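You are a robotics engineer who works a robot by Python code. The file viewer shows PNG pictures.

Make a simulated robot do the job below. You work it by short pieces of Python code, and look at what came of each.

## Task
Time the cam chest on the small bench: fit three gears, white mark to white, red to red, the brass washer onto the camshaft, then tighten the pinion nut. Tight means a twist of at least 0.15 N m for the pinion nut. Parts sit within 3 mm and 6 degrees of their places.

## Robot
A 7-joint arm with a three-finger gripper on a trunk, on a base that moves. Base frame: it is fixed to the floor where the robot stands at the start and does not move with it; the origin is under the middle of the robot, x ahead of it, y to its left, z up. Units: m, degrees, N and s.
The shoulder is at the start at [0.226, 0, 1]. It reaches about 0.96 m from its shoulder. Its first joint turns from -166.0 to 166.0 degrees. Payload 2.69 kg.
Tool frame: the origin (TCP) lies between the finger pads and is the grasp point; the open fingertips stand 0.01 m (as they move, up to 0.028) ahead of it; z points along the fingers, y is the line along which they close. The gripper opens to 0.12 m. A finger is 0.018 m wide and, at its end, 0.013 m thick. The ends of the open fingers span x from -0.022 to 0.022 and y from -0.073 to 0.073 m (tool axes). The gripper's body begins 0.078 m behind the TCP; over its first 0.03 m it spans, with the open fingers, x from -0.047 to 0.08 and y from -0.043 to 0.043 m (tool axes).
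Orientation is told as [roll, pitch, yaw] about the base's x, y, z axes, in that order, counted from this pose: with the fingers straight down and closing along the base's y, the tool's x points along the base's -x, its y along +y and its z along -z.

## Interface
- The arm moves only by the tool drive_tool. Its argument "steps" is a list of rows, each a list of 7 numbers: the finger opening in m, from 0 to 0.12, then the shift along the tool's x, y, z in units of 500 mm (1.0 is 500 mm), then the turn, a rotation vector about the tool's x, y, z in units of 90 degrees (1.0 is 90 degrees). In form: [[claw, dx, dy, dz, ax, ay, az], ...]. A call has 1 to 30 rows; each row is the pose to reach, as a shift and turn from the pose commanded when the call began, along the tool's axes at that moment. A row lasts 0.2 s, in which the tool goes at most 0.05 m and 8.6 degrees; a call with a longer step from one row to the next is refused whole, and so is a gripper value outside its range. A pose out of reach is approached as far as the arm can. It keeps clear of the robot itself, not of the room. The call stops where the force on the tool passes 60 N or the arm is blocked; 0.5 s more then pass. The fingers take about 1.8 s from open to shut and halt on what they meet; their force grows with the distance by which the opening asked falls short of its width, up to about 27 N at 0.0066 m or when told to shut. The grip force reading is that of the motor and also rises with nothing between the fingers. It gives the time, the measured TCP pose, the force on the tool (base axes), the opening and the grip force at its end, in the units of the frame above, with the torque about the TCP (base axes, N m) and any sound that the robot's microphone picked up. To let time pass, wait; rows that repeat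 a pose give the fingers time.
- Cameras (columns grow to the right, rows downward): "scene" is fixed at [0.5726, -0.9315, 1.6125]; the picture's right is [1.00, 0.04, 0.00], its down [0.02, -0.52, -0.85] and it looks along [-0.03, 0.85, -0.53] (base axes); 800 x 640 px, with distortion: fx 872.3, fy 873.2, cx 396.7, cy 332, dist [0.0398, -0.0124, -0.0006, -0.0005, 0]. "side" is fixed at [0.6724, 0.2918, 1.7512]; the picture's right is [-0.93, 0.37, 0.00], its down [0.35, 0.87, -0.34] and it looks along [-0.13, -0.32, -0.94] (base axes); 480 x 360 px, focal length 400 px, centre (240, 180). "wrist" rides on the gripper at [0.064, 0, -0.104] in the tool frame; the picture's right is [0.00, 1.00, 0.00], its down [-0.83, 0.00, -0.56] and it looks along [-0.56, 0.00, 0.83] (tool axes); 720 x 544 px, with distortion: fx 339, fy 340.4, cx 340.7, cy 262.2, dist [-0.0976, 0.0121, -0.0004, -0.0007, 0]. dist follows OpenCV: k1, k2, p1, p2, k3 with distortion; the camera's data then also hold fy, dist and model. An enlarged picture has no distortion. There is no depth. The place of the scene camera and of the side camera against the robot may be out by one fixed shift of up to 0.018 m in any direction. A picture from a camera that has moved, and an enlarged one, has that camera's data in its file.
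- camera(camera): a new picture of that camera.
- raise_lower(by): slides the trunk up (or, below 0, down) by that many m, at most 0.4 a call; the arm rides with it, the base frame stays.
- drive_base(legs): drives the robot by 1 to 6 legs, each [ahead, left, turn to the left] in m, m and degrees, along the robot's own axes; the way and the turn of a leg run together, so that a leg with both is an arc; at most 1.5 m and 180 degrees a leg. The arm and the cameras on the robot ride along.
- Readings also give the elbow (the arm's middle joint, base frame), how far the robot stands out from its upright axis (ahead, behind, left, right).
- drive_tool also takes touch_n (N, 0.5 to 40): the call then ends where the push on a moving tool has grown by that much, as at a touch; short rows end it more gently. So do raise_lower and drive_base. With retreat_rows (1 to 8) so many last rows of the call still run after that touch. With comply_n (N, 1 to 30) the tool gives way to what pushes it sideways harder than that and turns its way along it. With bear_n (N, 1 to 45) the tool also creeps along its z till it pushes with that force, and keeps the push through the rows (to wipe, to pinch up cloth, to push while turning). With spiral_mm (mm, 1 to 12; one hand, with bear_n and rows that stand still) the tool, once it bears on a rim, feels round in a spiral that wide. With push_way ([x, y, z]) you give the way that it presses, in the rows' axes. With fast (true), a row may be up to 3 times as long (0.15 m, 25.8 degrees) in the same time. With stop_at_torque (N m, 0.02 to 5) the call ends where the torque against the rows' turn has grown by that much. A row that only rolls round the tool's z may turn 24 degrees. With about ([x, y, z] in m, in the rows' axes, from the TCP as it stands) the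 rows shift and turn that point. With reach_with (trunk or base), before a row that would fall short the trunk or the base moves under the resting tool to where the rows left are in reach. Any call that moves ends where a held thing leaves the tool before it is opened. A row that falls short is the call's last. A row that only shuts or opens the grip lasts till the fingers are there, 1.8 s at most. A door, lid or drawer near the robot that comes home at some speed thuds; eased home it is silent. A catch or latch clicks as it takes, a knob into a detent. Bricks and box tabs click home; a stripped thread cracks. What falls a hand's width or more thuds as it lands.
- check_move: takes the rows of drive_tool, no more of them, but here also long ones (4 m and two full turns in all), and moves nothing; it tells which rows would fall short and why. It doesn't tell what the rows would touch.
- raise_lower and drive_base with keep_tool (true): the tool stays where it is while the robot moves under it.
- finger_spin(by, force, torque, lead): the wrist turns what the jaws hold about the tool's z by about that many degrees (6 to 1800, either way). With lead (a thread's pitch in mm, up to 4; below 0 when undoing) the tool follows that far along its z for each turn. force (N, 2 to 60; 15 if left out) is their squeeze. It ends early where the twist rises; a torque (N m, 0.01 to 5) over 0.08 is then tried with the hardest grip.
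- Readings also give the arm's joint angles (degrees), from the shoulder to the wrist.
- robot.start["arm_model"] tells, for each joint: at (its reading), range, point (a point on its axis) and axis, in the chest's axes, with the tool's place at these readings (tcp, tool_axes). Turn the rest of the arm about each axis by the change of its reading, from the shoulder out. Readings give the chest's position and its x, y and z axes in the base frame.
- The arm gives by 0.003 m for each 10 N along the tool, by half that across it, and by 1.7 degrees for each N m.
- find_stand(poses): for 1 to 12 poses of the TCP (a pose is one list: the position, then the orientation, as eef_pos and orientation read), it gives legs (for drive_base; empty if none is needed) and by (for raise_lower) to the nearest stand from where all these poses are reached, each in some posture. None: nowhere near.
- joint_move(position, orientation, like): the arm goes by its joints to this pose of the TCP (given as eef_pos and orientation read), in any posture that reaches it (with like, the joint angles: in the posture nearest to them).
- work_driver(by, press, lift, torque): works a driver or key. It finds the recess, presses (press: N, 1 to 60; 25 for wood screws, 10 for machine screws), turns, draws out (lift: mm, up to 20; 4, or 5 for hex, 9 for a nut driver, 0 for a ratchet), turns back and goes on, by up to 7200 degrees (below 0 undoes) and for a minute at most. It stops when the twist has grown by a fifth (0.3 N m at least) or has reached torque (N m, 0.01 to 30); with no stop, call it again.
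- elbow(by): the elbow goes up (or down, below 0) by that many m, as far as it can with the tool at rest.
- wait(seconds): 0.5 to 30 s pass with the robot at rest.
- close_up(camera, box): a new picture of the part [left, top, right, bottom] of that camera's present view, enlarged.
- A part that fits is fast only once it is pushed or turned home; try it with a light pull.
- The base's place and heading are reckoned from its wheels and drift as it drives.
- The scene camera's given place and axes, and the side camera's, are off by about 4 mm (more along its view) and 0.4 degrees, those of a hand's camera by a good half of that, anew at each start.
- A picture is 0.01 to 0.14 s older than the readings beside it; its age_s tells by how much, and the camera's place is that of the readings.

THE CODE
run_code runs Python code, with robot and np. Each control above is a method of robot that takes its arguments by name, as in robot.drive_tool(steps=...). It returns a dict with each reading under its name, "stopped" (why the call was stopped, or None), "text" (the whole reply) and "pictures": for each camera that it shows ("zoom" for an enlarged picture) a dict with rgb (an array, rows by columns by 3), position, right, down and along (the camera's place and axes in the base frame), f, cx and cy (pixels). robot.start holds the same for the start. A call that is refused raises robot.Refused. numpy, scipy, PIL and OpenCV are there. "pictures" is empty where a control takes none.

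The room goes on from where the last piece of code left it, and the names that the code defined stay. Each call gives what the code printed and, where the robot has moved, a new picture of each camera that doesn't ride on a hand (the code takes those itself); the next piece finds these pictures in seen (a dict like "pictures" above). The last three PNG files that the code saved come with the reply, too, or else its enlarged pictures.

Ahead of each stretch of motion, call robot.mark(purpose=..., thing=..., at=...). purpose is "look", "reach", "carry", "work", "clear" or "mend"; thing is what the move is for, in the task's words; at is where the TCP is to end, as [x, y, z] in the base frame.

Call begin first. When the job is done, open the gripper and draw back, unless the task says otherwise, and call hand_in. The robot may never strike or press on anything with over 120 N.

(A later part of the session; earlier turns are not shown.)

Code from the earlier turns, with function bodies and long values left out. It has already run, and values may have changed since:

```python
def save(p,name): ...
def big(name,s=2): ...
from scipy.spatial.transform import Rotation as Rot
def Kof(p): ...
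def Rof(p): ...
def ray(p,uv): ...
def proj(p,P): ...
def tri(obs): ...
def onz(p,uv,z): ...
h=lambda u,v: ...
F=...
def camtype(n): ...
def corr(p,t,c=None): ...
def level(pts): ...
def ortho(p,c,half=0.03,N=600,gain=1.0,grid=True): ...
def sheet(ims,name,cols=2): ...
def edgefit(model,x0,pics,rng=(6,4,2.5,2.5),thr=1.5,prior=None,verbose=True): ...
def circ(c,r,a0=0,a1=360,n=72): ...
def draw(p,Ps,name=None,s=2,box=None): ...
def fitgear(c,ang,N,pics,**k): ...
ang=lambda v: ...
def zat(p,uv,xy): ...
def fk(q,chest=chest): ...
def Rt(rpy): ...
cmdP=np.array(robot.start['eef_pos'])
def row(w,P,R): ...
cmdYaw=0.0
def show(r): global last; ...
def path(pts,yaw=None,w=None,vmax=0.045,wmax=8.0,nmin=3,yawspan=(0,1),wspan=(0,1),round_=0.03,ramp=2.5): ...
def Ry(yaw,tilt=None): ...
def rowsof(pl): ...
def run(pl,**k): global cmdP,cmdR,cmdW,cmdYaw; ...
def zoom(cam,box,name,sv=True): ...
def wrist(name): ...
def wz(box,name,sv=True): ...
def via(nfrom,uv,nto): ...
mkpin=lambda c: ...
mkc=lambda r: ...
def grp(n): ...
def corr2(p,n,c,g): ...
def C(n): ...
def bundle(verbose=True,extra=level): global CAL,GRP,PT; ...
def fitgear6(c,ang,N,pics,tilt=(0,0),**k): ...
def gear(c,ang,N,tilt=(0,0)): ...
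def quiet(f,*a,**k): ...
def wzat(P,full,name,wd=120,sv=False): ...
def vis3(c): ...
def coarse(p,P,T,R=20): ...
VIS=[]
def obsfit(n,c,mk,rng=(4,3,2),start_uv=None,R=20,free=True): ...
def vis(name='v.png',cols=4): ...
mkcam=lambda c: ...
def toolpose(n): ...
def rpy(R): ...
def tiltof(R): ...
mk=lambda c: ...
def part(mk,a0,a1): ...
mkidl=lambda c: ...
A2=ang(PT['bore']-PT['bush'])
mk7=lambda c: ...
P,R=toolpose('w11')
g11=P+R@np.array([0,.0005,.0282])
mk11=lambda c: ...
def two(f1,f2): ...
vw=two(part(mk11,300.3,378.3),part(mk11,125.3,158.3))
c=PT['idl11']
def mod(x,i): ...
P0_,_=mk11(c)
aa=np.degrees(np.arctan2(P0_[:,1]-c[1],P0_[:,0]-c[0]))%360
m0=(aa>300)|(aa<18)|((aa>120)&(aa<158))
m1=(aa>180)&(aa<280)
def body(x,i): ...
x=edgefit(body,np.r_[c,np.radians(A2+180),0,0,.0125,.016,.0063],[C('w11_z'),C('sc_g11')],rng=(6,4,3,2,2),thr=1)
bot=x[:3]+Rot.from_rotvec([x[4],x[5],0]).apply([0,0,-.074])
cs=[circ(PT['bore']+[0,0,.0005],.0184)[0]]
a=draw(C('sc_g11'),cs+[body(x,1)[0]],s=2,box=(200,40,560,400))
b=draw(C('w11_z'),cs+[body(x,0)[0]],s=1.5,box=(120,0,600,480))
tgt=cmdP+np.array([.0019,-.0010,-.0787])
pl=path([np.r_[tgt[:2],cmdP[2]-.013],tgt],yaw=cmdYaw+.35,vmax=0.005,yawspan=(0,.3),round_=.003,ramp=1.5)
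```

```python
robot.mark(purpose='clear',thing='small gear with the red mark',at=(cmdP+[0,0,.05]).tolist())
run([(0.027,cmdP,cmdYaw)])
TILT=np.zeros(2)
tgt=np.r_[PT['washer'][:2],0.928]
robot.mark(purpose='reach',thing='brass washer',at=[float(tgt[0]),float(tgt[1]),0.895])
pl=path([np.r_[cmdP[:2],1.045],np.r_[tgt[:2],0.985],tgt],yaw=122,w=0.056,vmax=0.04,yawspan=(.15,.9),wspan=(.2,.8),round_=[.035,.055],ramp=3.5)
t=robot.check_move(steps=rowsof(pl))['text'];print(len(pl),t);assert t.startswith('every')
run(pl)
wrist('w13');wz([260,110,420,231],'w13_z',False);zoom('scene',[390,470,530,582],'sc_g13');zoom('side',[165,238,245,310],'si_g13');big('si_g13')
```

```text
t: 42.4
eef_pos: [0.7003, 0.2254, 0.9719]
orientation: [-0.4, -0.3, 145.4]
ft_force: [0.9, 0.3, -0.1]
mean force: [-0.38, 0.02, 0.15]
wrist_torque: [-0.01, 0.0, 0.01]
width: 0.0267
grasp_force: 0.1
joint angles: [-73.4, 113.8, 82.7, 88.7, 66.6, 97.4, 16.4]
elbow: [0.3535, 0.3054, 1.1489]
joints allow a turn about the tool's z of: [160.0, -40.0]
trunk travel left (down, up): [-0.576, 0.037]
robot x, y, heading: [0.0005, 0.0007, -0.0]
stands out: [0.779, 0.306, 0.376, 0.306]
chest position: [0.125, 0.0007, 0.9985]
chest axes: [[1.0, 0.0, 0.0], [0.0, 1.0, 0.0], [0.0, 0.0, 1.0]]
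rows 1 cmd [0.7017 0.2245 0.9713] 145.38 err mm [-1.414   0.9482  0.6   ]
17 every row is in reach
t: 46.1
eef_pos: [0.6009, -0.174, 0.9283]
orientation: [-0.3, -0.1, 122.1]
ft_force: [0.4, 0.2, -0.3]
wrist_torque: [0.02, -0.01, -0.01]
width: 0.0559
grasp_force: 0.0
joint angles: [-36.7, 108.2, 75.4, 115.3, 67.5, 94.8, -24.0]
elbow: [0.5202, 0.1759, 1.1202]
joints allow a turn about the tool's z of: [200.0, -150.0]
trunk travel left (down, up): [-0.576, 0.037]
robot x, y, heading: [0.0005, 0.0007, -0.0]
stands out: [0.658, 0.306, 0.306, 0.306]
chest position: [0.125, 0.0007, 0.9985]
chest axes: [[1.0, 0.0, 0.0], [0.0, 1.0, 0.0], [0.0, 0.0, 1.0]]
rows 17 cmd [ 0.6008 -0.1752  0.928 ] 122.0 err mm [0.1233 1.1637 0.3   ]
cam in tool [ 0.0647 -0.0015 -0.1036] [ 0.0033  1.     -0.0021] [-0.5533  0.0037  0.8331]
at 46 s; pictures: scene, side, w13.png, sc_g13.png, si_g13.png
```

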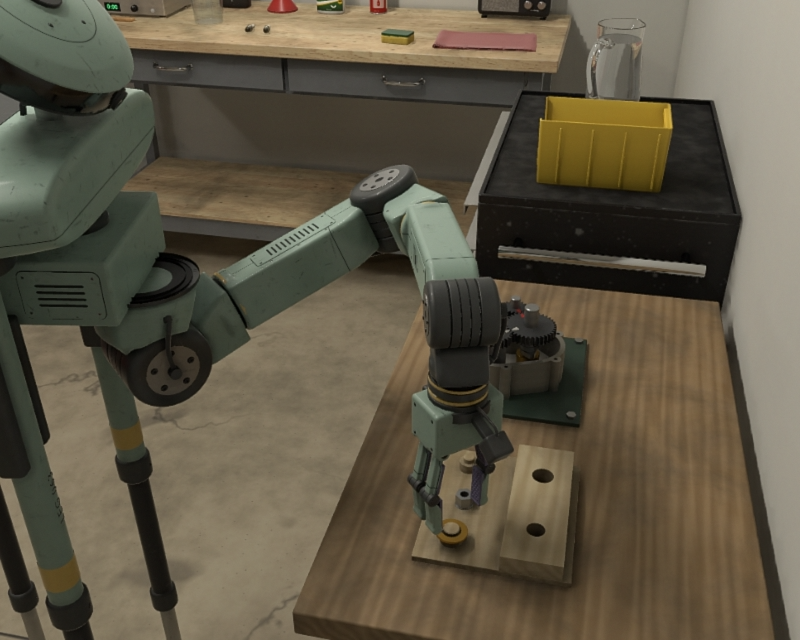

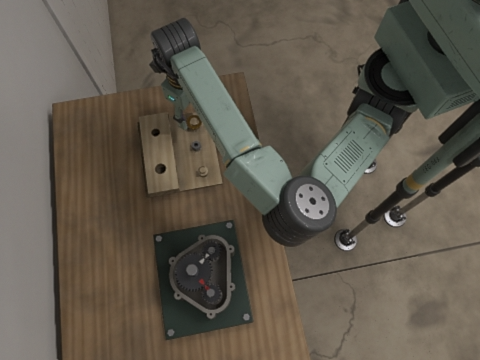

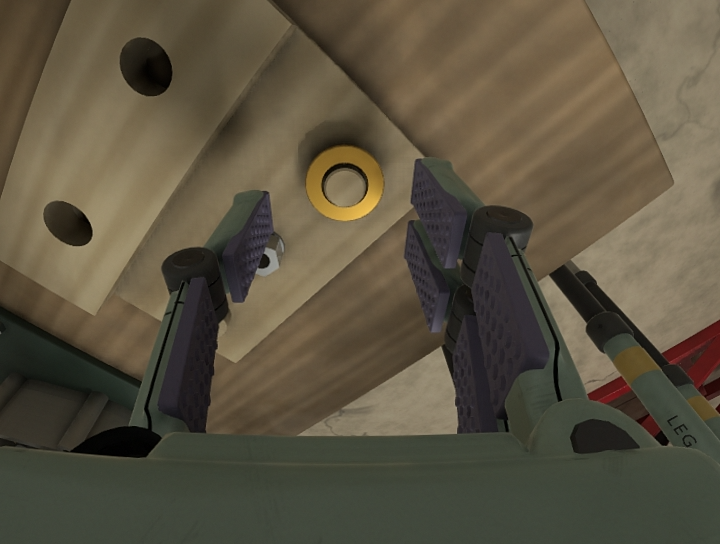

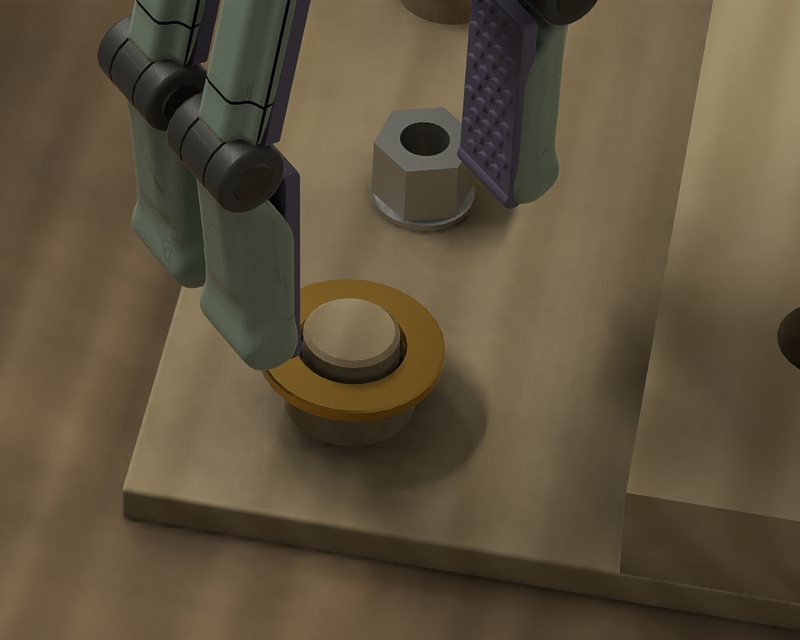

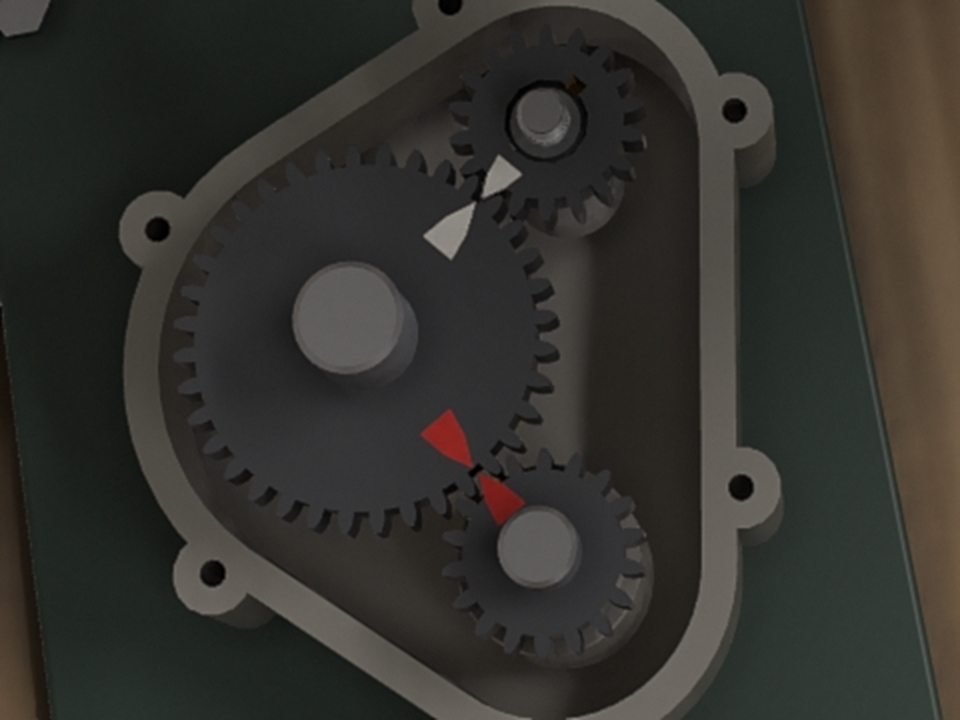

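```python
zoom('scene',[470,280,580,368],'sc_c13',False)
g=np.r_[PT['bore'][:2],.944]
F['idl13']=[obsfit('sc_c13',g,mk11,R=5),obsfit('si_g13',g,mk11,R=5)]
F['washer'].append(obsfit('w13_z',PT['washer'],mkc(.0191),R=25))
F['f13a']=[('sc_g13',(460,153)),('w13',(273.5,229))]
vis();del F['f13a'];bundle(False)
print('idl',(PT['idl13']-PT['bore'])*1000,PT['idl13'][2],PT['cam11'][2],PT['pin7'][2],fitgear6(PT['idl13'],A2+180,18,['si_g13'],rng=(3,2,2)))
P,R=toolpose('w13');print('washer in tool',R.T@(PT['washer']-P)*1000,(P-cmdP)*1000,tiltof(R))
pts=[P+R@np.array([x,-.0285,z]) for x in np.linspace(-.009,.009,19) for z in(.0245,)]
draw(C('sc_g13'),[np.array(pts),circ(PT['washer'],.0191)[0],circ(PT['washer']-[0,0,.0025],.0191,200,350)[0]],'o1.png',s=3,box=(240,120,580,440));
```

```text
n [102] of 180 inl 0.86 med 0.25
sc_c13 [0.7006 0.2291 0.942 ] shift [0.3221 0.1294 3.6235]
   n [157] of 180 inl 0.84 med 0.26
si_g13 [0.7002 0.226  0.9439] shift [ 0.1146 -0.0842  0.1797]
   n [67] of 72 inl 0.85 med 0.37
w13_z [ 0.6003 -0.175   0.8719] shift [ 0.3587 -0.8237  1.9945]
  known sc_grip [ 0.385 -1.979]
  known sc_grip [0.2012 0.7526]
cost 17.231563479523224 CAL/SIG [-0.29  0.7  -0.67  0.08  0.2   1.35  0.05 -0.98  0.45  0.01 -0.49 -0.36 -0.66  0.36  0.44  0.3   1.34  1.31 -0.06 -0.8   1.13]
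{'w0': array([ 0.5, -0.3,  0.7,  0.2, -1.1, -0.1]), 'w1': array([-0. , -0.1, -0.6, -0.2,  0.3, -0.6]), 'w11': array([-0.6,  0. , -0.5,  0.3, -0.1, -0.1]), 'w13': array([ 0.1,  0.4,  0.1,  0.3, -0. , -0.1]), 'w2': array([-0.4, -0.2, -0.1, -0.1,  0.2,  0. ]), 'w3': array([-1.2,  0.2,  0.5,  0.1,  0.4,  0.2]), 'w4': array([ 1.9, -0.1, -0.6, -0.1, -0.3, -0.2]), 'w5': array([ 0.6, -0.2, -0.2, -0.1, -0.4,  0.2]), 'w7': array([ 0. ,  0.7,  0.1,  0.3,  0.1, -0.2]), 'w8': array([ 0.1,  0.1,  0.4,  0. , -0.1,  0.1]), 'w9': array([-0.8, -0.5,  0.2, -0. ,  0.4,  0. ])}
   n [160] of 180 inl 0.84 med 0.26
idl [-0.1596 -0.0929 21.1259] 0.9437860200612329 0.9437800302714888 0.9437707120031844 (array([0.7002, 0.2261, 0.9453]), np.float64(288.867107102977), array([-1.1527,  1.5008]))
washer in tool [ 0.0899  2.1234 53.3817] [ 1.5568  1.0153 -0.5968] [ 0.0729 -0.2274]
at 46 s; pictures: v.png, o1.png
```

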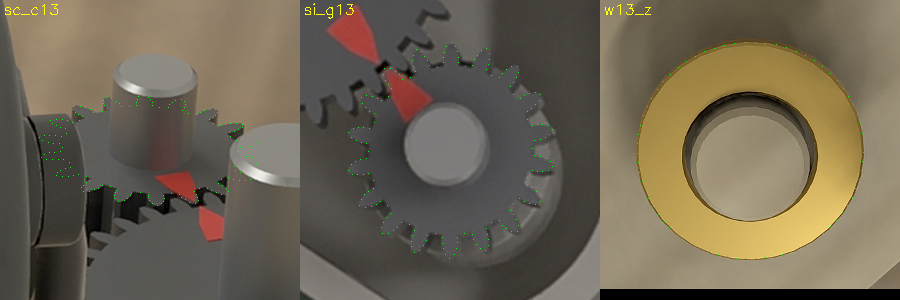

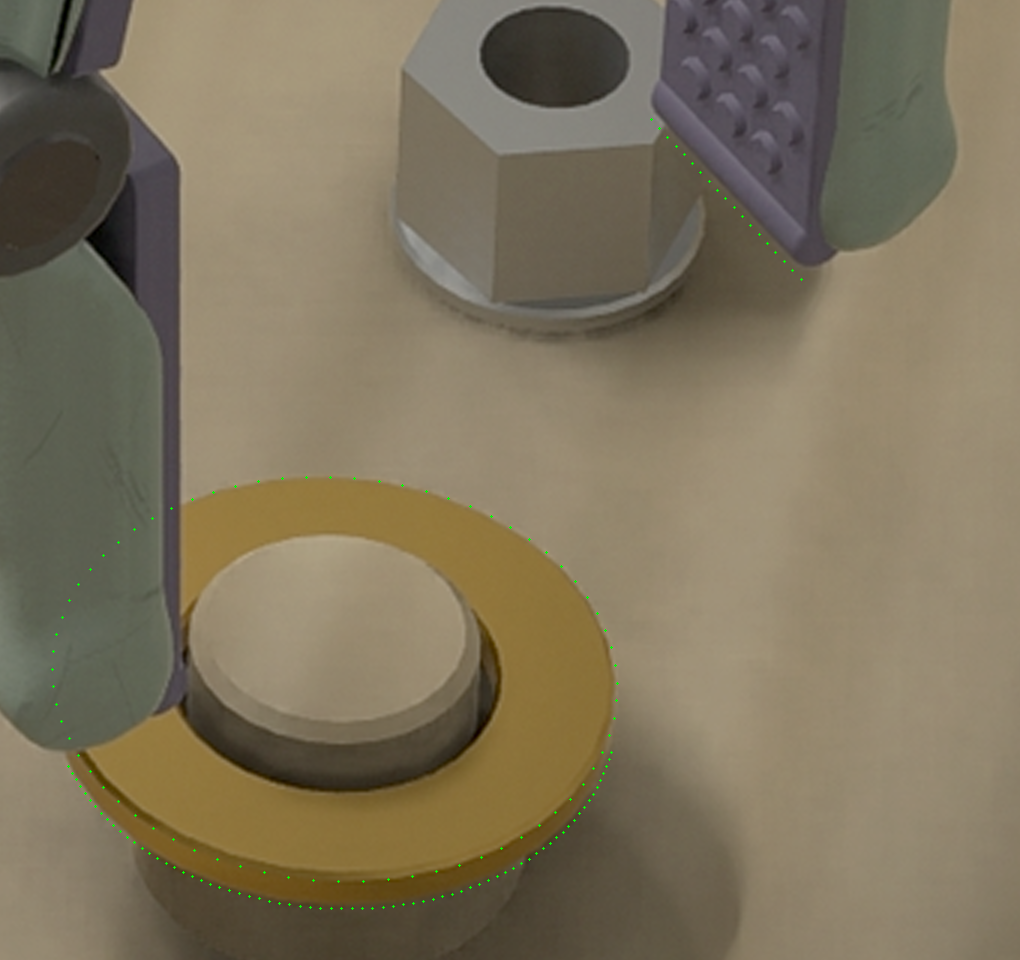

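```python
d=PT['washer']-(P+R@np.array([0,.0002,.0198]));print(d*1000)
tgt=cmdP+d*[.8,.9,1]+[0,0,-.0004]
robot.mark(purpose='reach',thing='brass washer',at=tgt.tolist())
pl=path([tgt],w=0.048,vmax=0.014,ramp=2)+[(0.030,tgt,cmdYaw)]
run(pl)
wrist('w14');wz([240,120,440,271],'w14_z');zoom('scene',[390,470,530,582],'sc_g14');
```

```text
[ -1.4508  -1.052  -33.5891]
t: 48.5
eef_pos: [0.5993, -0.1759, 0.8936]
orientation: [-0.3, -0.1, 122.1]
ft_force: [0.1, 0.6, 0.8]
wrist_torque: [-0.01, -0.02, 0.01]
width: 0.0364
grasp_force: 20.9
joint angles: [-36.5, 106.3, 79.0, 117.8, 70.7, 91.9, -25.3]
elbow: [0.5234, 0.1774, 1.1062]
joints allow a turn about the tool's z of: [200.0, -150.0]
trunk travel left (down, up): [-0.576, 0.037]
robot x, y, heading: [0.0005, 0.0007, -0.0]
stands out: [0.656, 0.306, 0.306, 0.306]
chest position: [0.125, 0.0007, 0.9985]
chest axes: [[1.0, 0.0, 0.0], [0.0, 1.0, 0.0], [0.0, 0.0, 1.0]]
rows 6 cmd [ 0.5996 -0.1761  0.894 ] 122.0 err mm [-0.316   0.2104 -0.4109]
cam in tool [ 0.0658 -0.0004 -0.1054] [ 0.0039  1.     -0.0016] [-0.5542  0.0037  0.8324]
at 49 s; pictures: scene, side, w14.png, w14_z.png, sc_g14.png
```

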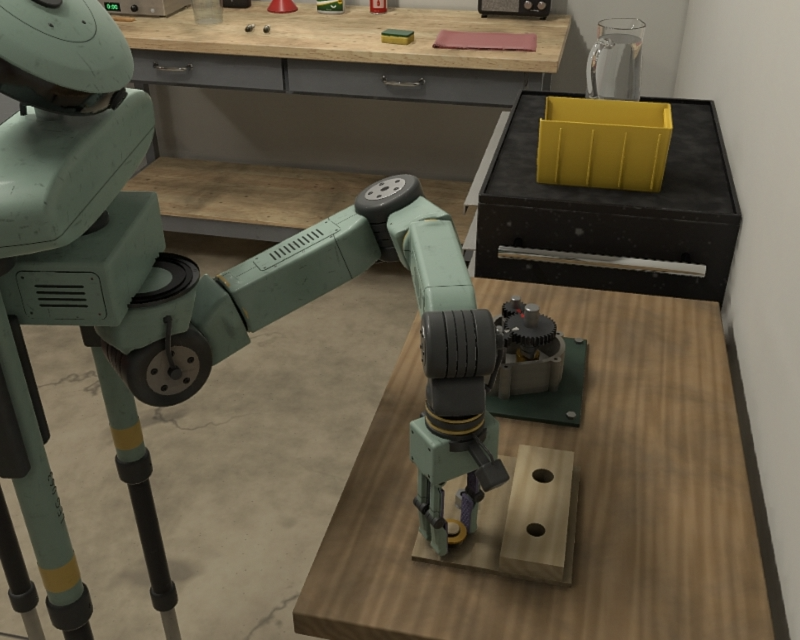

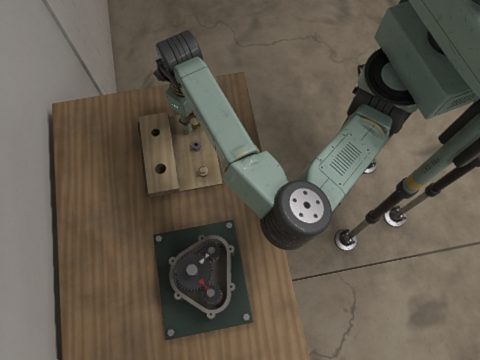

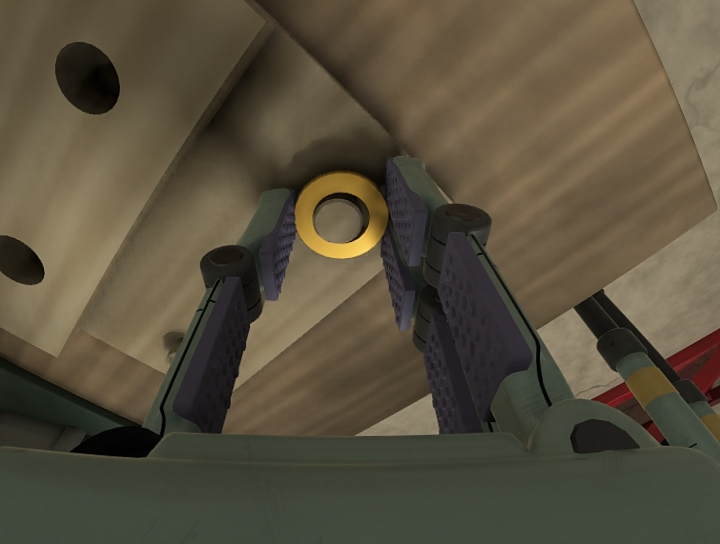

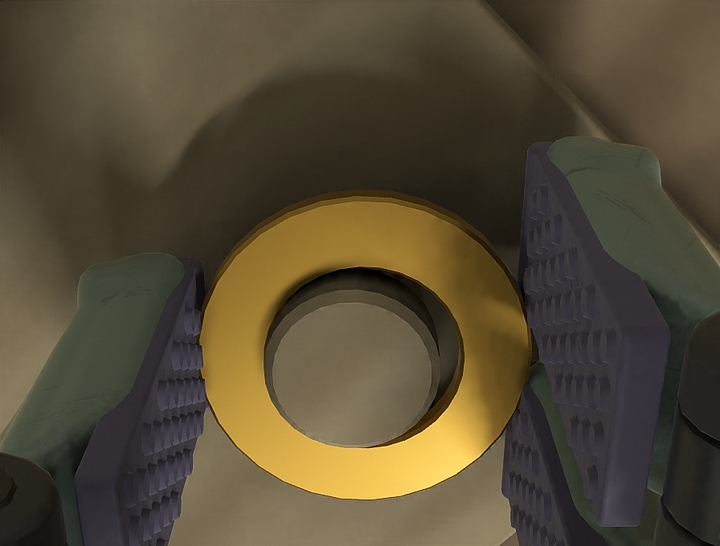

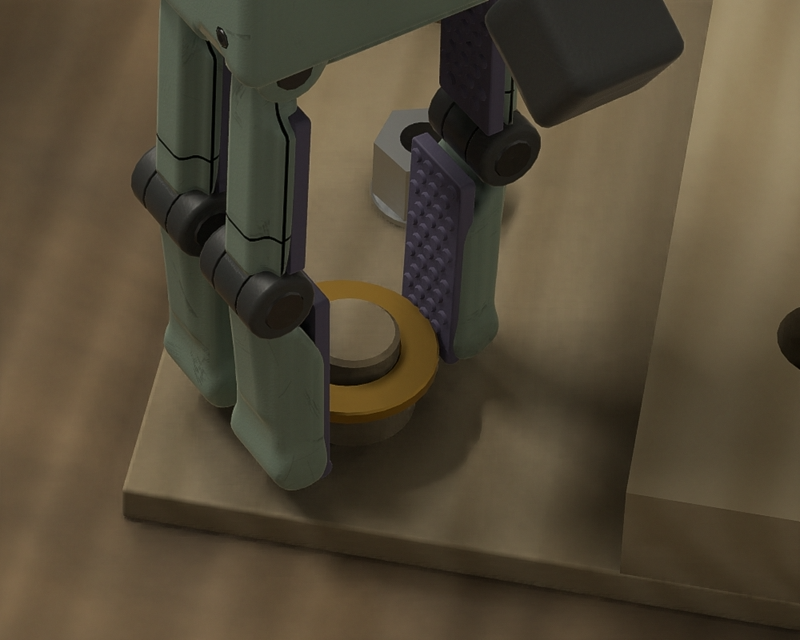

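```python
tgt=np.r_[PT['camtop11'][:2]-[.0004,.0005],1.005]
robot.mark(purpose='carry',thing='brass washer',at=[float(tgt[0]),float(tgt[1]),0.970])
pl=path([np.r_[cmdP[:2],0.97],np.r_[tgt[:2],1.04],tgt],vmax=0.038,round_=[.055,.035],ramp=3.5)
t=robot.check_move(steps=rowsof(pl))['text'];print(len(pl),t);assert t.startswith('every')
run(pl)
wrist('w15');wz([240,120,440,271],'w15_z');zoom('scene',[470,260,590,356],'sc_g15');
```

```text
16 every row is in reach
t: 52.1
eef_pos: [0.715, 0.1742, 1.0055]
orientation: [-0.3, -0.1, 122.1]
ft_force: [-0.1, 0.1, 0.2]
wrist_torque: [-0.01, 0.03, 0.01]
width: 0.0364
grasp_force: 20.8
joint angles: [-65.8, 108.4, 72.8, 86.7, 72.0, 107.2, 31.5]
elbow: [0.3946, 0.2937, 1.1199]
joints allow a turn about the tool's z of: [140.0, -140.0]
trunk travel left (down, up): [-0.576, 0.037]
robot x, y, heading: [0.0005, 0.0007, -0.0]
stands out: [0.772, 0.306, 0.364, 0.306]
chest position: [0.127, -0.0005, 0.9987]
chest axes: [[1.0, 0.0, 0.0], [0.0, 1.0, 0.0], [0.0, 0.0, 1.0]]
rows 16 cmd [0.7182 0.1737 1.005 ] 122.0 err mm [-3.179   0.4515  0.5   ]
cam in tool [ 0.0646 -0.0018 -0.1044] [ 0.0057  1.     -0.0014] [-0.5541  0.0044  0.8325]
at 52 s; pictures: scene, side, w15.png, w15_z.png, sc_g15.png
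```

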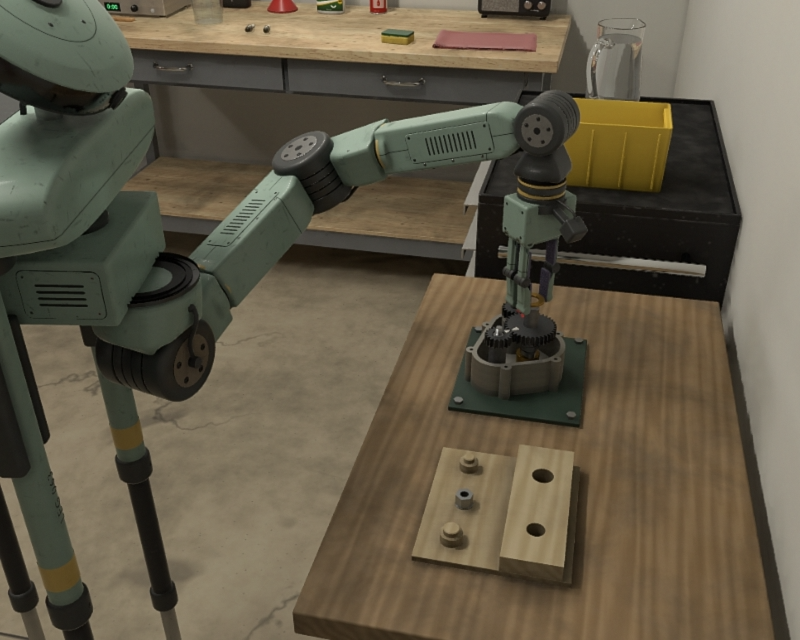

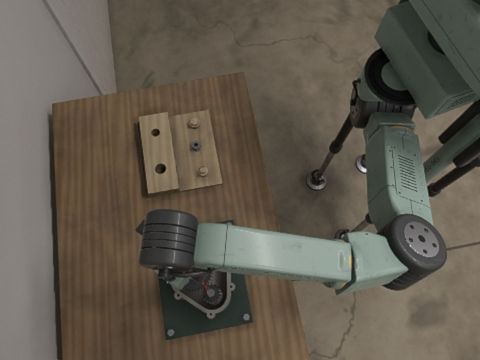

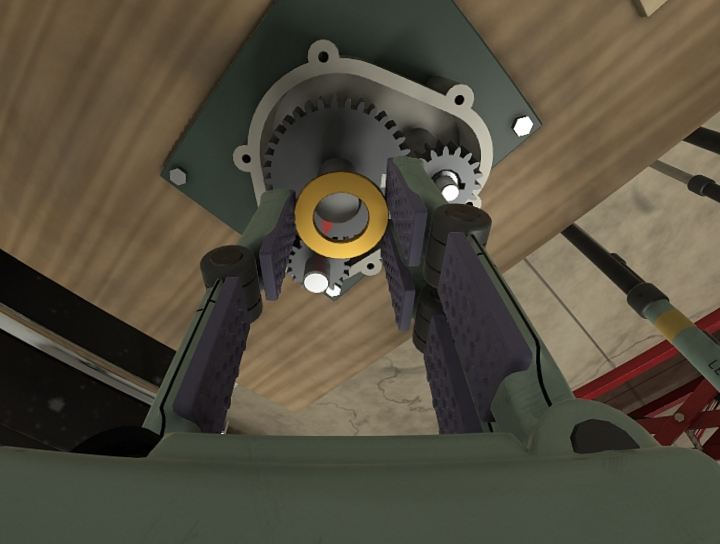

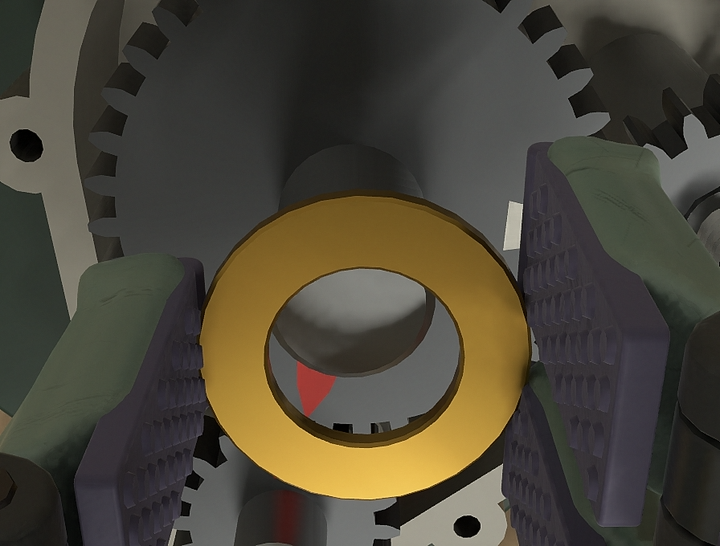

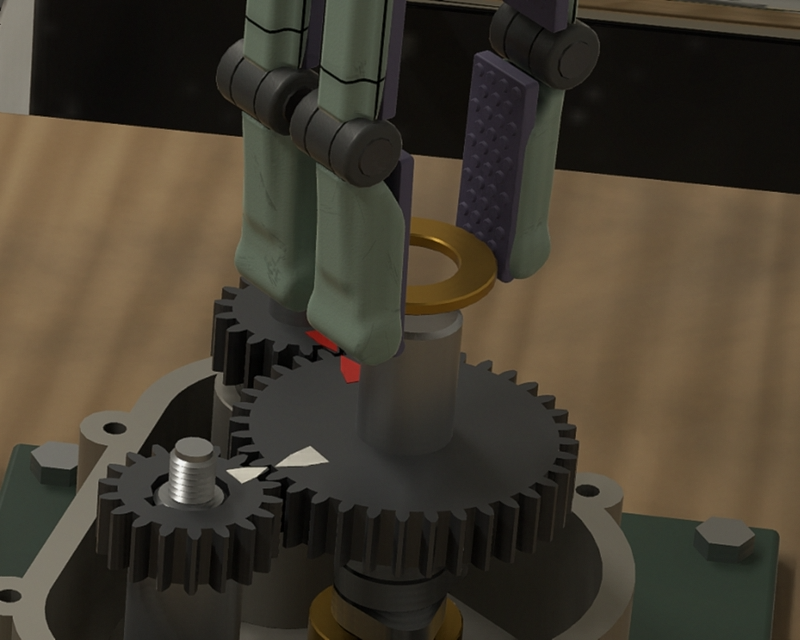

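```python
for e in['e4','e5','e6']:
    wzat(PT[e],'w15','w15_'+e);F[e].append(quiet(obsfit,'w15_'+e,PT[e],mkc(.00268),R=25))
F['e2'].append(quiet(obsfit,'w15_z',PT['e2'],mkc(.00268)))
VIS.clear();bundle(False)
P,R=toolpose('w15');c=P+R@np.array([0,.0003,.0198]);print((P-cmdP)*1000,tiltof(R))
def wm(x,i):
    Rr=Rot.from_rotvec([x[3],x[4],0]).as_matrix()
    if i==0: L=[circ([0,0,0],.0191,40,200,60),circ([0,0,0],.0111,220,380,60),circ([0,0,-.0023],.0191,230,370,60),circ([0,0,-.0023],.0111,50,190,60)]
    else: L=[circ([0,0,0],.0191,0,85,40),circ([0,0,-.0023],.0191,270,350,40),circ([0,0,0],.0111,275,345,30),circ([0,0,-.0023],.0111,15,85,30)]
    return np.vstack([l[0] for l in L])@Rr.T+x[:3],np.vstack([l[1] for l in L])@Rr.T
x=edgefit(wm,np.r_[c,0,0],[C('w15_z'),C('sc_g15')],rng=(8,5,3,2,2));print(x[:3],np.degrees(x[3:]),'offset',(x[:3]-PT['camtop11'])*1000,'in tool',R.T@(x[:3]-P)*1000);x15=x
cs=[circ(PT['camtop11']-[0,0,.001],.0105)[0]]
a=draw(C('sc_g15'),cs+[wm(x,1)[0]],s=4,box=(340,190,520,370));b=draw(C('w15_z'),cs+[wm(x,0)[0]],s=2,box=(185,160,545,520));sheet([a,b],'o1.png')
```

```text
known sc_grip [ 0.3487 -2.0897]
  known sc_grip [0.2443 0.6849]
cost 17.81010858679964 CAL/SIG [-0.28  0.7  -0.67  0.11  0.21  1.34  0.06 -1.02  0.44  0.04 -0.5  -0.36 -0.66  0.36  0.4   0.3   1.33  1.29 -0.05 -0.79  1.09]
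{'w0': array([ 0.5, -0.3,  0.7,  0.1, -1.1, -0.2]), 'w1': array([-0.1, -0.1, -0.6, -0.2,  0.3, -0.6]), 'w11': array([-0.8,  0.1, -0.6,  0.3,  0. , -0.1]), 'w13': array([ 0.1,  0.4,  0.1,  0.3, -0. , -0.1]), 'w15': array([ 0.4, -0.2,  0.3,  0. , -0.2, -0.3]), 'w2': array([-0.5, -0.2, -0.1, -0.1,  0.2,  0. ]), 'w3': array([-1.2,  0.3,  0.4,  0.1,  0.4,  0.4]), 'w4': array([ 1.9, -0.1, -0.7, -0.1, -0.3, -0.1]), 'w5': array([ 0.5, -0.2, -0.2, -0.1, -0.4,  0.2]), 'w7': array([-0. ,  0.7,  0.1,  0.3,  0.1, -0.2]), 'w8': array([ 0.1,  0.1,  0.4,  0. , -0. ,  0.1]), 'w9': array([-0.8, -0.5,  0.2, -0. ,  0.4,  0.1])}
[-1.4582  0.1513  0.5806] [ 0.1202 -0.2477]
   n [210, 139] of 240 inl 0.79 med 0.49
[0.716  0.1745 0.9859] [-0.1365 -1.7867] offset [-2.4665  0.2541 12.0012] in tool [-0.8838  0.348  19.6304]
at 52 s; pictures: o1.png
```

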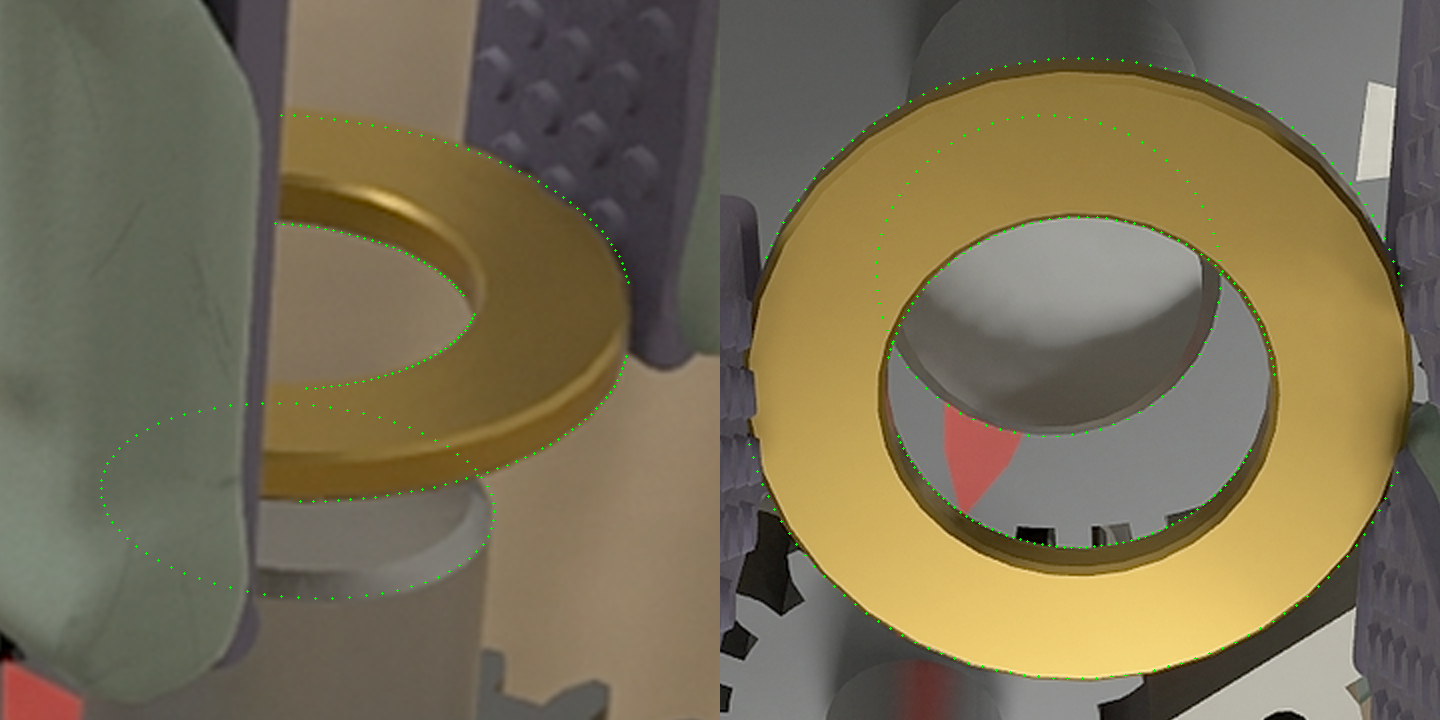

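```python
tgt=cmdP+np.array([.0023,-.00025,-.036])
robot.mark(purpose='carry',thing='brass washer',at=tgt.tolist())
pl=path([np.r_[tgt[:2],cmdP[2]-.005],tgt],vmax=0.005,round_=.002,ramp=2)
run(pl,touch_n=7)
wrist('w16');wz([240,120,440,271],'w16_z');zoom('scene',[470,260,590,356],'sc_g16');
```

```text
t: 54.3
eef_pos: [0.7199, 0.1752, 0.9722]
orientation: [-0.2, -0.1, 122.1]
ft_force: [-0.8, -1.8, 1.5]
wrist_torque: [-0.06, 0.05, -0.01]
width: 0.0364
grasp_force: 20.9
joint angles: [-66.3, 105.7, 75.1, 89.3, 74.0, 104.5, 30.9]
elbow: [0.3951, 0.3036, 1.1049]
joints allow a turn about the tool's z of: [140.0, -170.0]
trunk travel left (down, up): [-0.576, 0.037]
robot x, y, heading: [0.0005, 0.0007, -0.0]
stands out: [0.775, 0.306, 0.37, 0.306]
chest position: [0.1268, -0.0006, 0.9988]
chest axes: [[1.0, -0.0001, 0.0003], [0.0001, 1.0, 0.0001], [-0.0003, -0.0001, 1.0]]
rows 10 cmd [0.7205 0.1735 0.969 ] 122.0 err mm [-0.579   1.7015  3.2   ]
cam in tool [ 0.0644  0.0004 -0.1024] [ 0.0042  1.     -0.0025] [-0.5539  0.0044  0.8326]
at 54 s; pictures: scene, side, w16.png, w16_z.png, sc_g16.png
```

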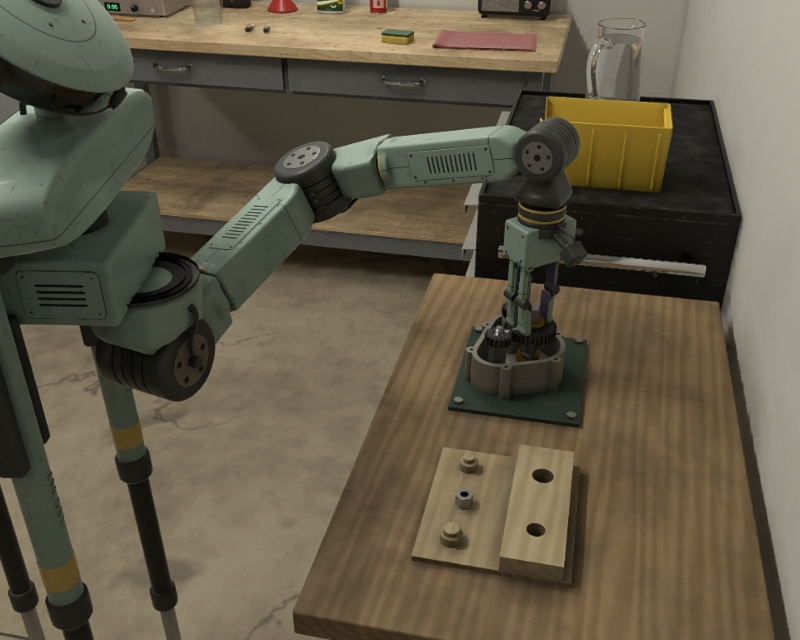

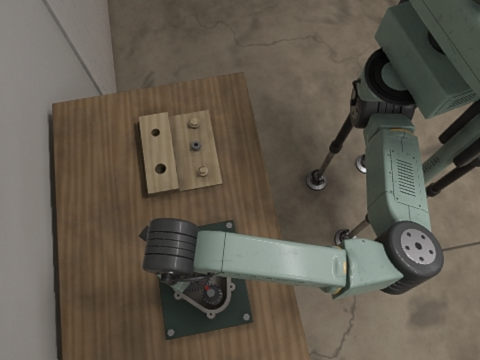

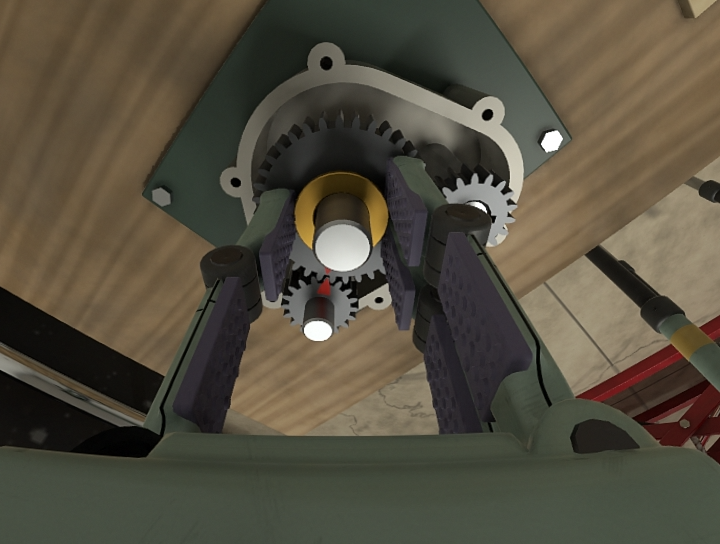

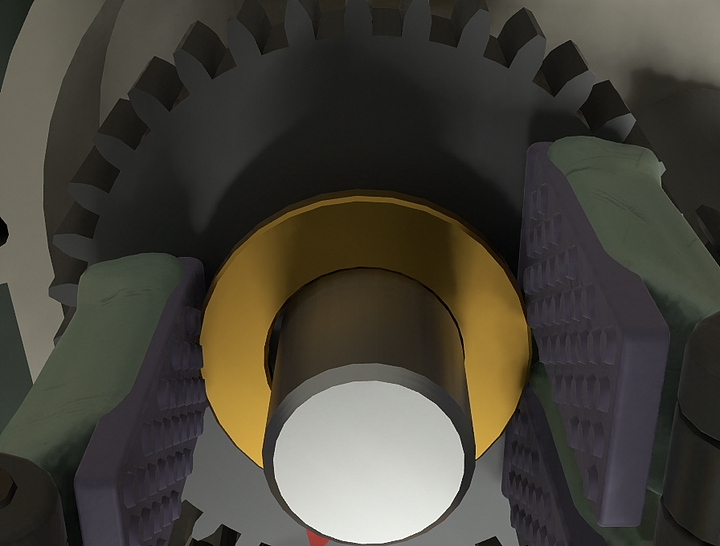

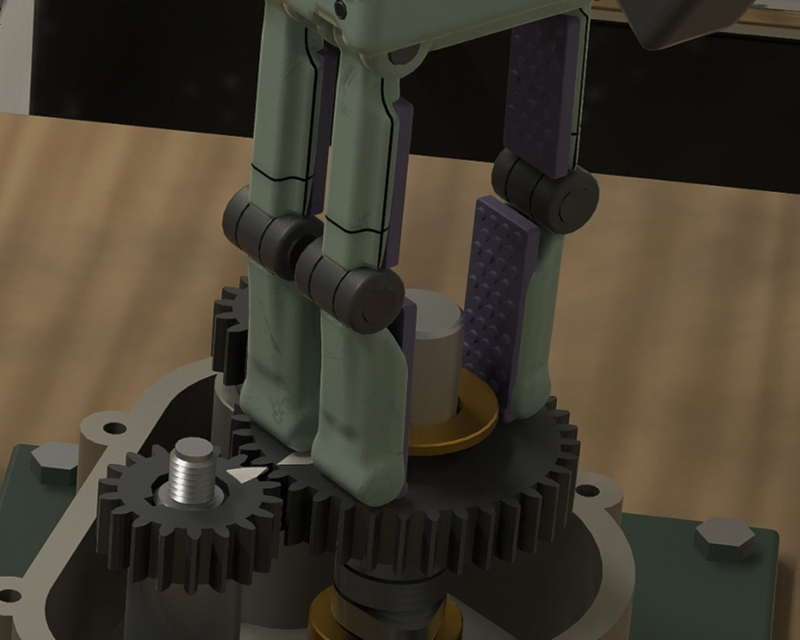

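```python
robot.mark(purpose='clear',thing='brass washer',at=(cmdP+[0,0,.05]).tolist())
run([(0.046,cmdP,cmdYaw)])
tgt=np.r_[PT['nut'][:2]-[.0008,.0008],0.925]
robot.mark(purpose='reach',thing='pinion nut',at=[float(tgt[0]),float(tgt[1]),0.891])
pl=path([np.r_[cmdP[:2],1.045],np.r_[tgt[:2],0.98],tgt],yaw=127.2,w=0.038,vmax=0.038,yawspan=(.15,.9),wspan=(.25,.8),round_=[.035,.05],ramp=3.5)
t=robot.check_move(steps=rowsof(pl))['text'];print(len(pl),t);assert t.startswith('every')
run(pl)
wrist('w17');wz([280,140,400,231],'w17_z');zoom('scene',[470,280,580,368],'sc_g17');zoom('side',[165,238,245,310],'si_g17');big('si_g17')
```

```text
t: 54.9
eef_pos: [0.7207, 0.1746, 0.9706]
orientation: [0.0, 0.1, 122.1]
ft_force: [-0.1, 0.0, 1.8]
mean force: [-0.49, -0.69, 1.5]
wrist_torque: [0.02, 0.02, 0.01]
width: 0.0466
grasp_force: 0.1
joint angles: [-66.2, 105.6, 75.1, 89.0, 74.1, 104.5, 31.0]
elbow: [0.3933, 0.2995, 1.1037]
joints allow a turn about the tool's z of: [140.0, -170.0]
trunk travel left (down, up): [-0.576, 0.037]
robot x, y, heading: [0.0005, 0.0007, -0.0]
stands out: [0.777, 0.306, 0.37, 0.306]
chest position: [0.1269, -0.0005, 0.9987]
chest axes: [[1.0, 0.0, 0.0001], [0.0, 1.0, 0.0], [-0.0001, 0.0, 1.0]]
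rows 1 cmd [0.7205 0.1735 0.969 ] 122.0 err mm [0.221  1.1015 1.6   ]
15 every row is in reach
t: 58.3
eef_pos: [0.6139, -0.115, 0.925]
orientation: [-0.1, 0.1, 127.2]
ft_force: [-0.6, -0.2, 0.7]
wrist_torque: [-0.04, -0.03, 0.01]
width: 0.039
grasp_force: 0.0
joint angles: [-46.5, 109.8, 76.1, 117.0, 66.1, 92.7, -20.7]
elbow: [0.4847, 0.2192, 1.1301]
joints allow a turn about the tool's z of: [200.0, -150.0]
trunk travel left (down, up): [-0.576, 0.037]
robot x, y, heading: [0.0005, 0.0007, -0.0]
stands out: [0.677, 0.306, 0.306, 0.306]
chest position: [0.1262, 0.0001, 0.9994]
chest axes: [[1.0, 0.0, 0.0], [0.0, 1.0, -0.0001], [0.0, 0.0001, 1.0]]
rows 15 cmd [ 0.6164 -0.1159  0.925 ] 127.2 err mm [-2.4933  0.856   0.    ]
cam in tool [ 0.0655 -0.0008 -0.1036] [ 0.0052  1.     -0.0018] [-0.5553  0.0044  0.8316]
at 58 s; pictures: scene, side, w17_z.png, sc_g17.png, si_g17.png
```

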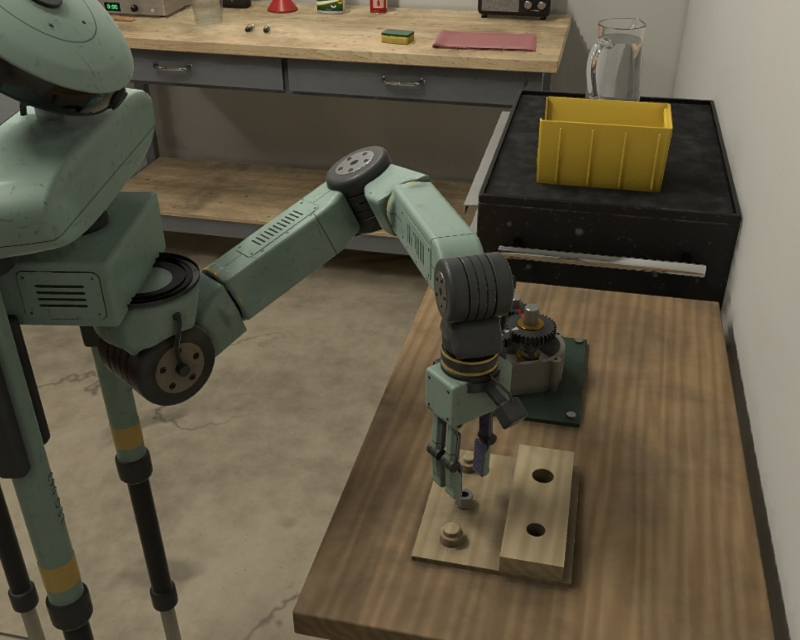

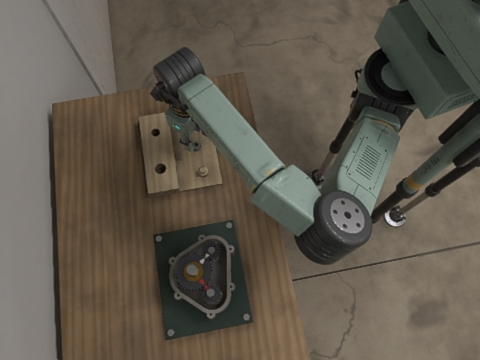

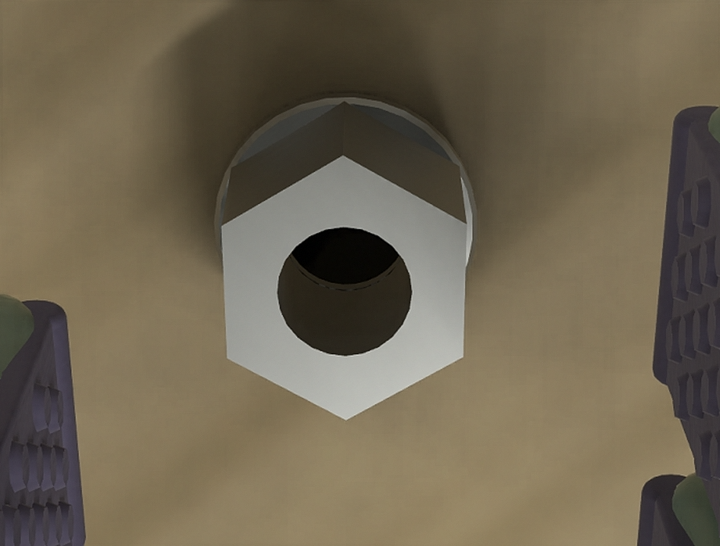

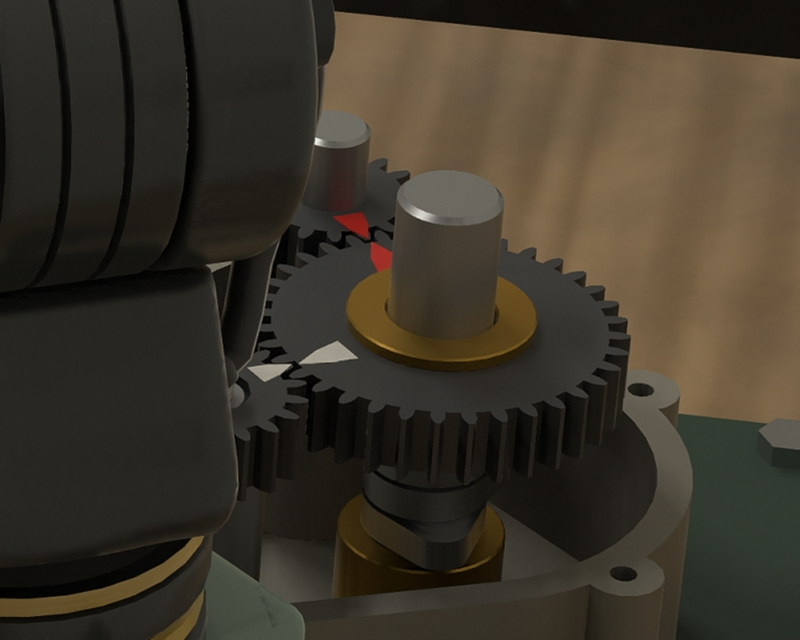

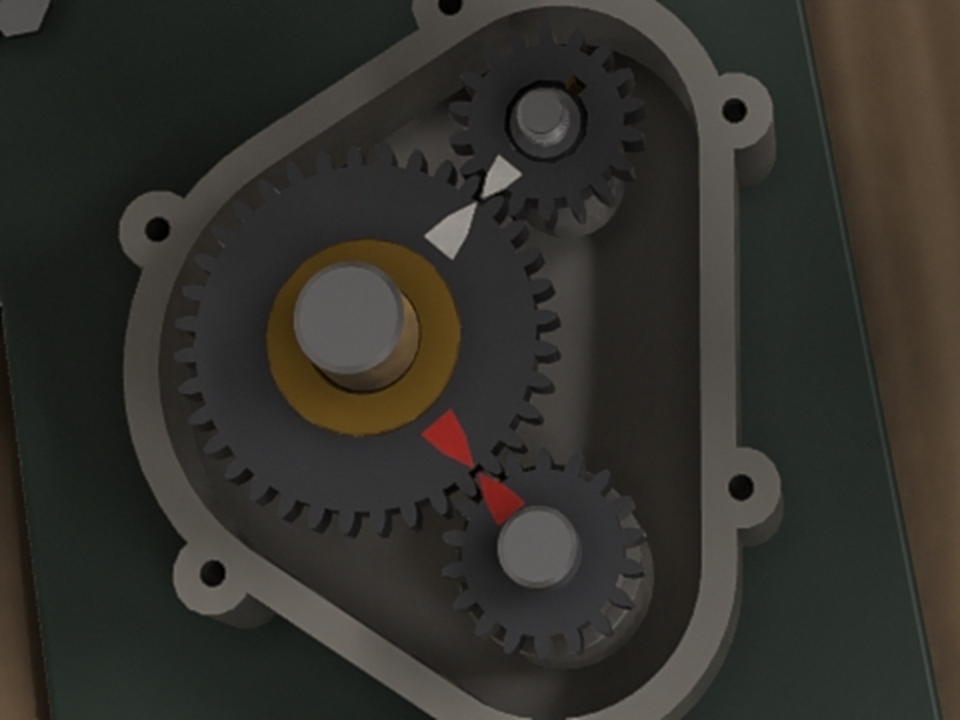

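```python
F['nut'].append(obsfit('w17_z',PT['nut'],mkc(.0053),start_uv=(345,291),R=4))
VIS.clear();quiet(bundle,False)
P,R=toolpose('w17');print('nut in tool',R.T@(PT['nut']-P)*1000,(P-cmdP)*1000,tiltof(R))
d=PT['nut']-(P+R@np.array([0,0,.0160]));print(d*1000)
assert np.linalg.norm(d[:2])<.004
tgt=cmdP+d*[.85,.85,1]
robot.mark(purpose='reach',thing='pinion nut',at=tgt.tolist())
pl=path([tgt],w=0.030,vmax=0.014,ramp=2)+[(0.0,tgt,cmdYaw)]
run(pl)
wrist('w18');wz([260,150,420,271],'w18_z');zoom('scene',[410,440,530,536],'sc_g18');
```

```text
n [72] of 72 inl 1.0 med 0.02
w17_z [ 0.6166 -0.1159  0.8757] shift [ 0.961  -0.2304 -0.2261]
nut in tool [ 0.4542 -1.507  48.6792] [-0.838   0.1483 -0.6746] [-0.0418 -0.1459]
[  1.5586   0.5246 -32.6758]
t: 60.2
eef_pos: [0.6161, -0.1145, 0.8918]
orientation: [-0.1, 0.0, 127.2]
ft_force: [-0.1, -0.4, 0.4]
wrist_torque: [-0.01, 0.03, 0.01]
width: 0.0193
grasp_force: 27.4
joint angles: [-46.4, 107.7, 79.8, 118.8, 69.6, 90.0, -21.3]
elbow: [0.4866, 0.2226, 1.1144]
joints allow a turn about the tool's z of: [190.0, -150.0]
trunk travel left (down, up): [-0.576, 0.037]
robot x, y, heading: [0.0005, 0.0007, -0.0]
stands out: [0.679, 0.306, 0.306, 0.306]
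chest position: [0.1262, 0.0, 0.9994]
chest axes: [[1.0, 0.0, 0.0], [0.0, 1.0, 0.0], [0.0, 0.0, 1.0]]
rows 6 cmd [ 0.6177 -0.1154  0.8923] 127.2 err mm [-1.618   0.9101 -0.5242]
cam in tool [ 0.065  -0.0024 -0.1042] [ 0.0038  1.     -0.0013] [-0.5541  0.0032  0.8324]
at 60 s; pictures: scene, side, w18.png, w18_z.png, sc_g18.png
```

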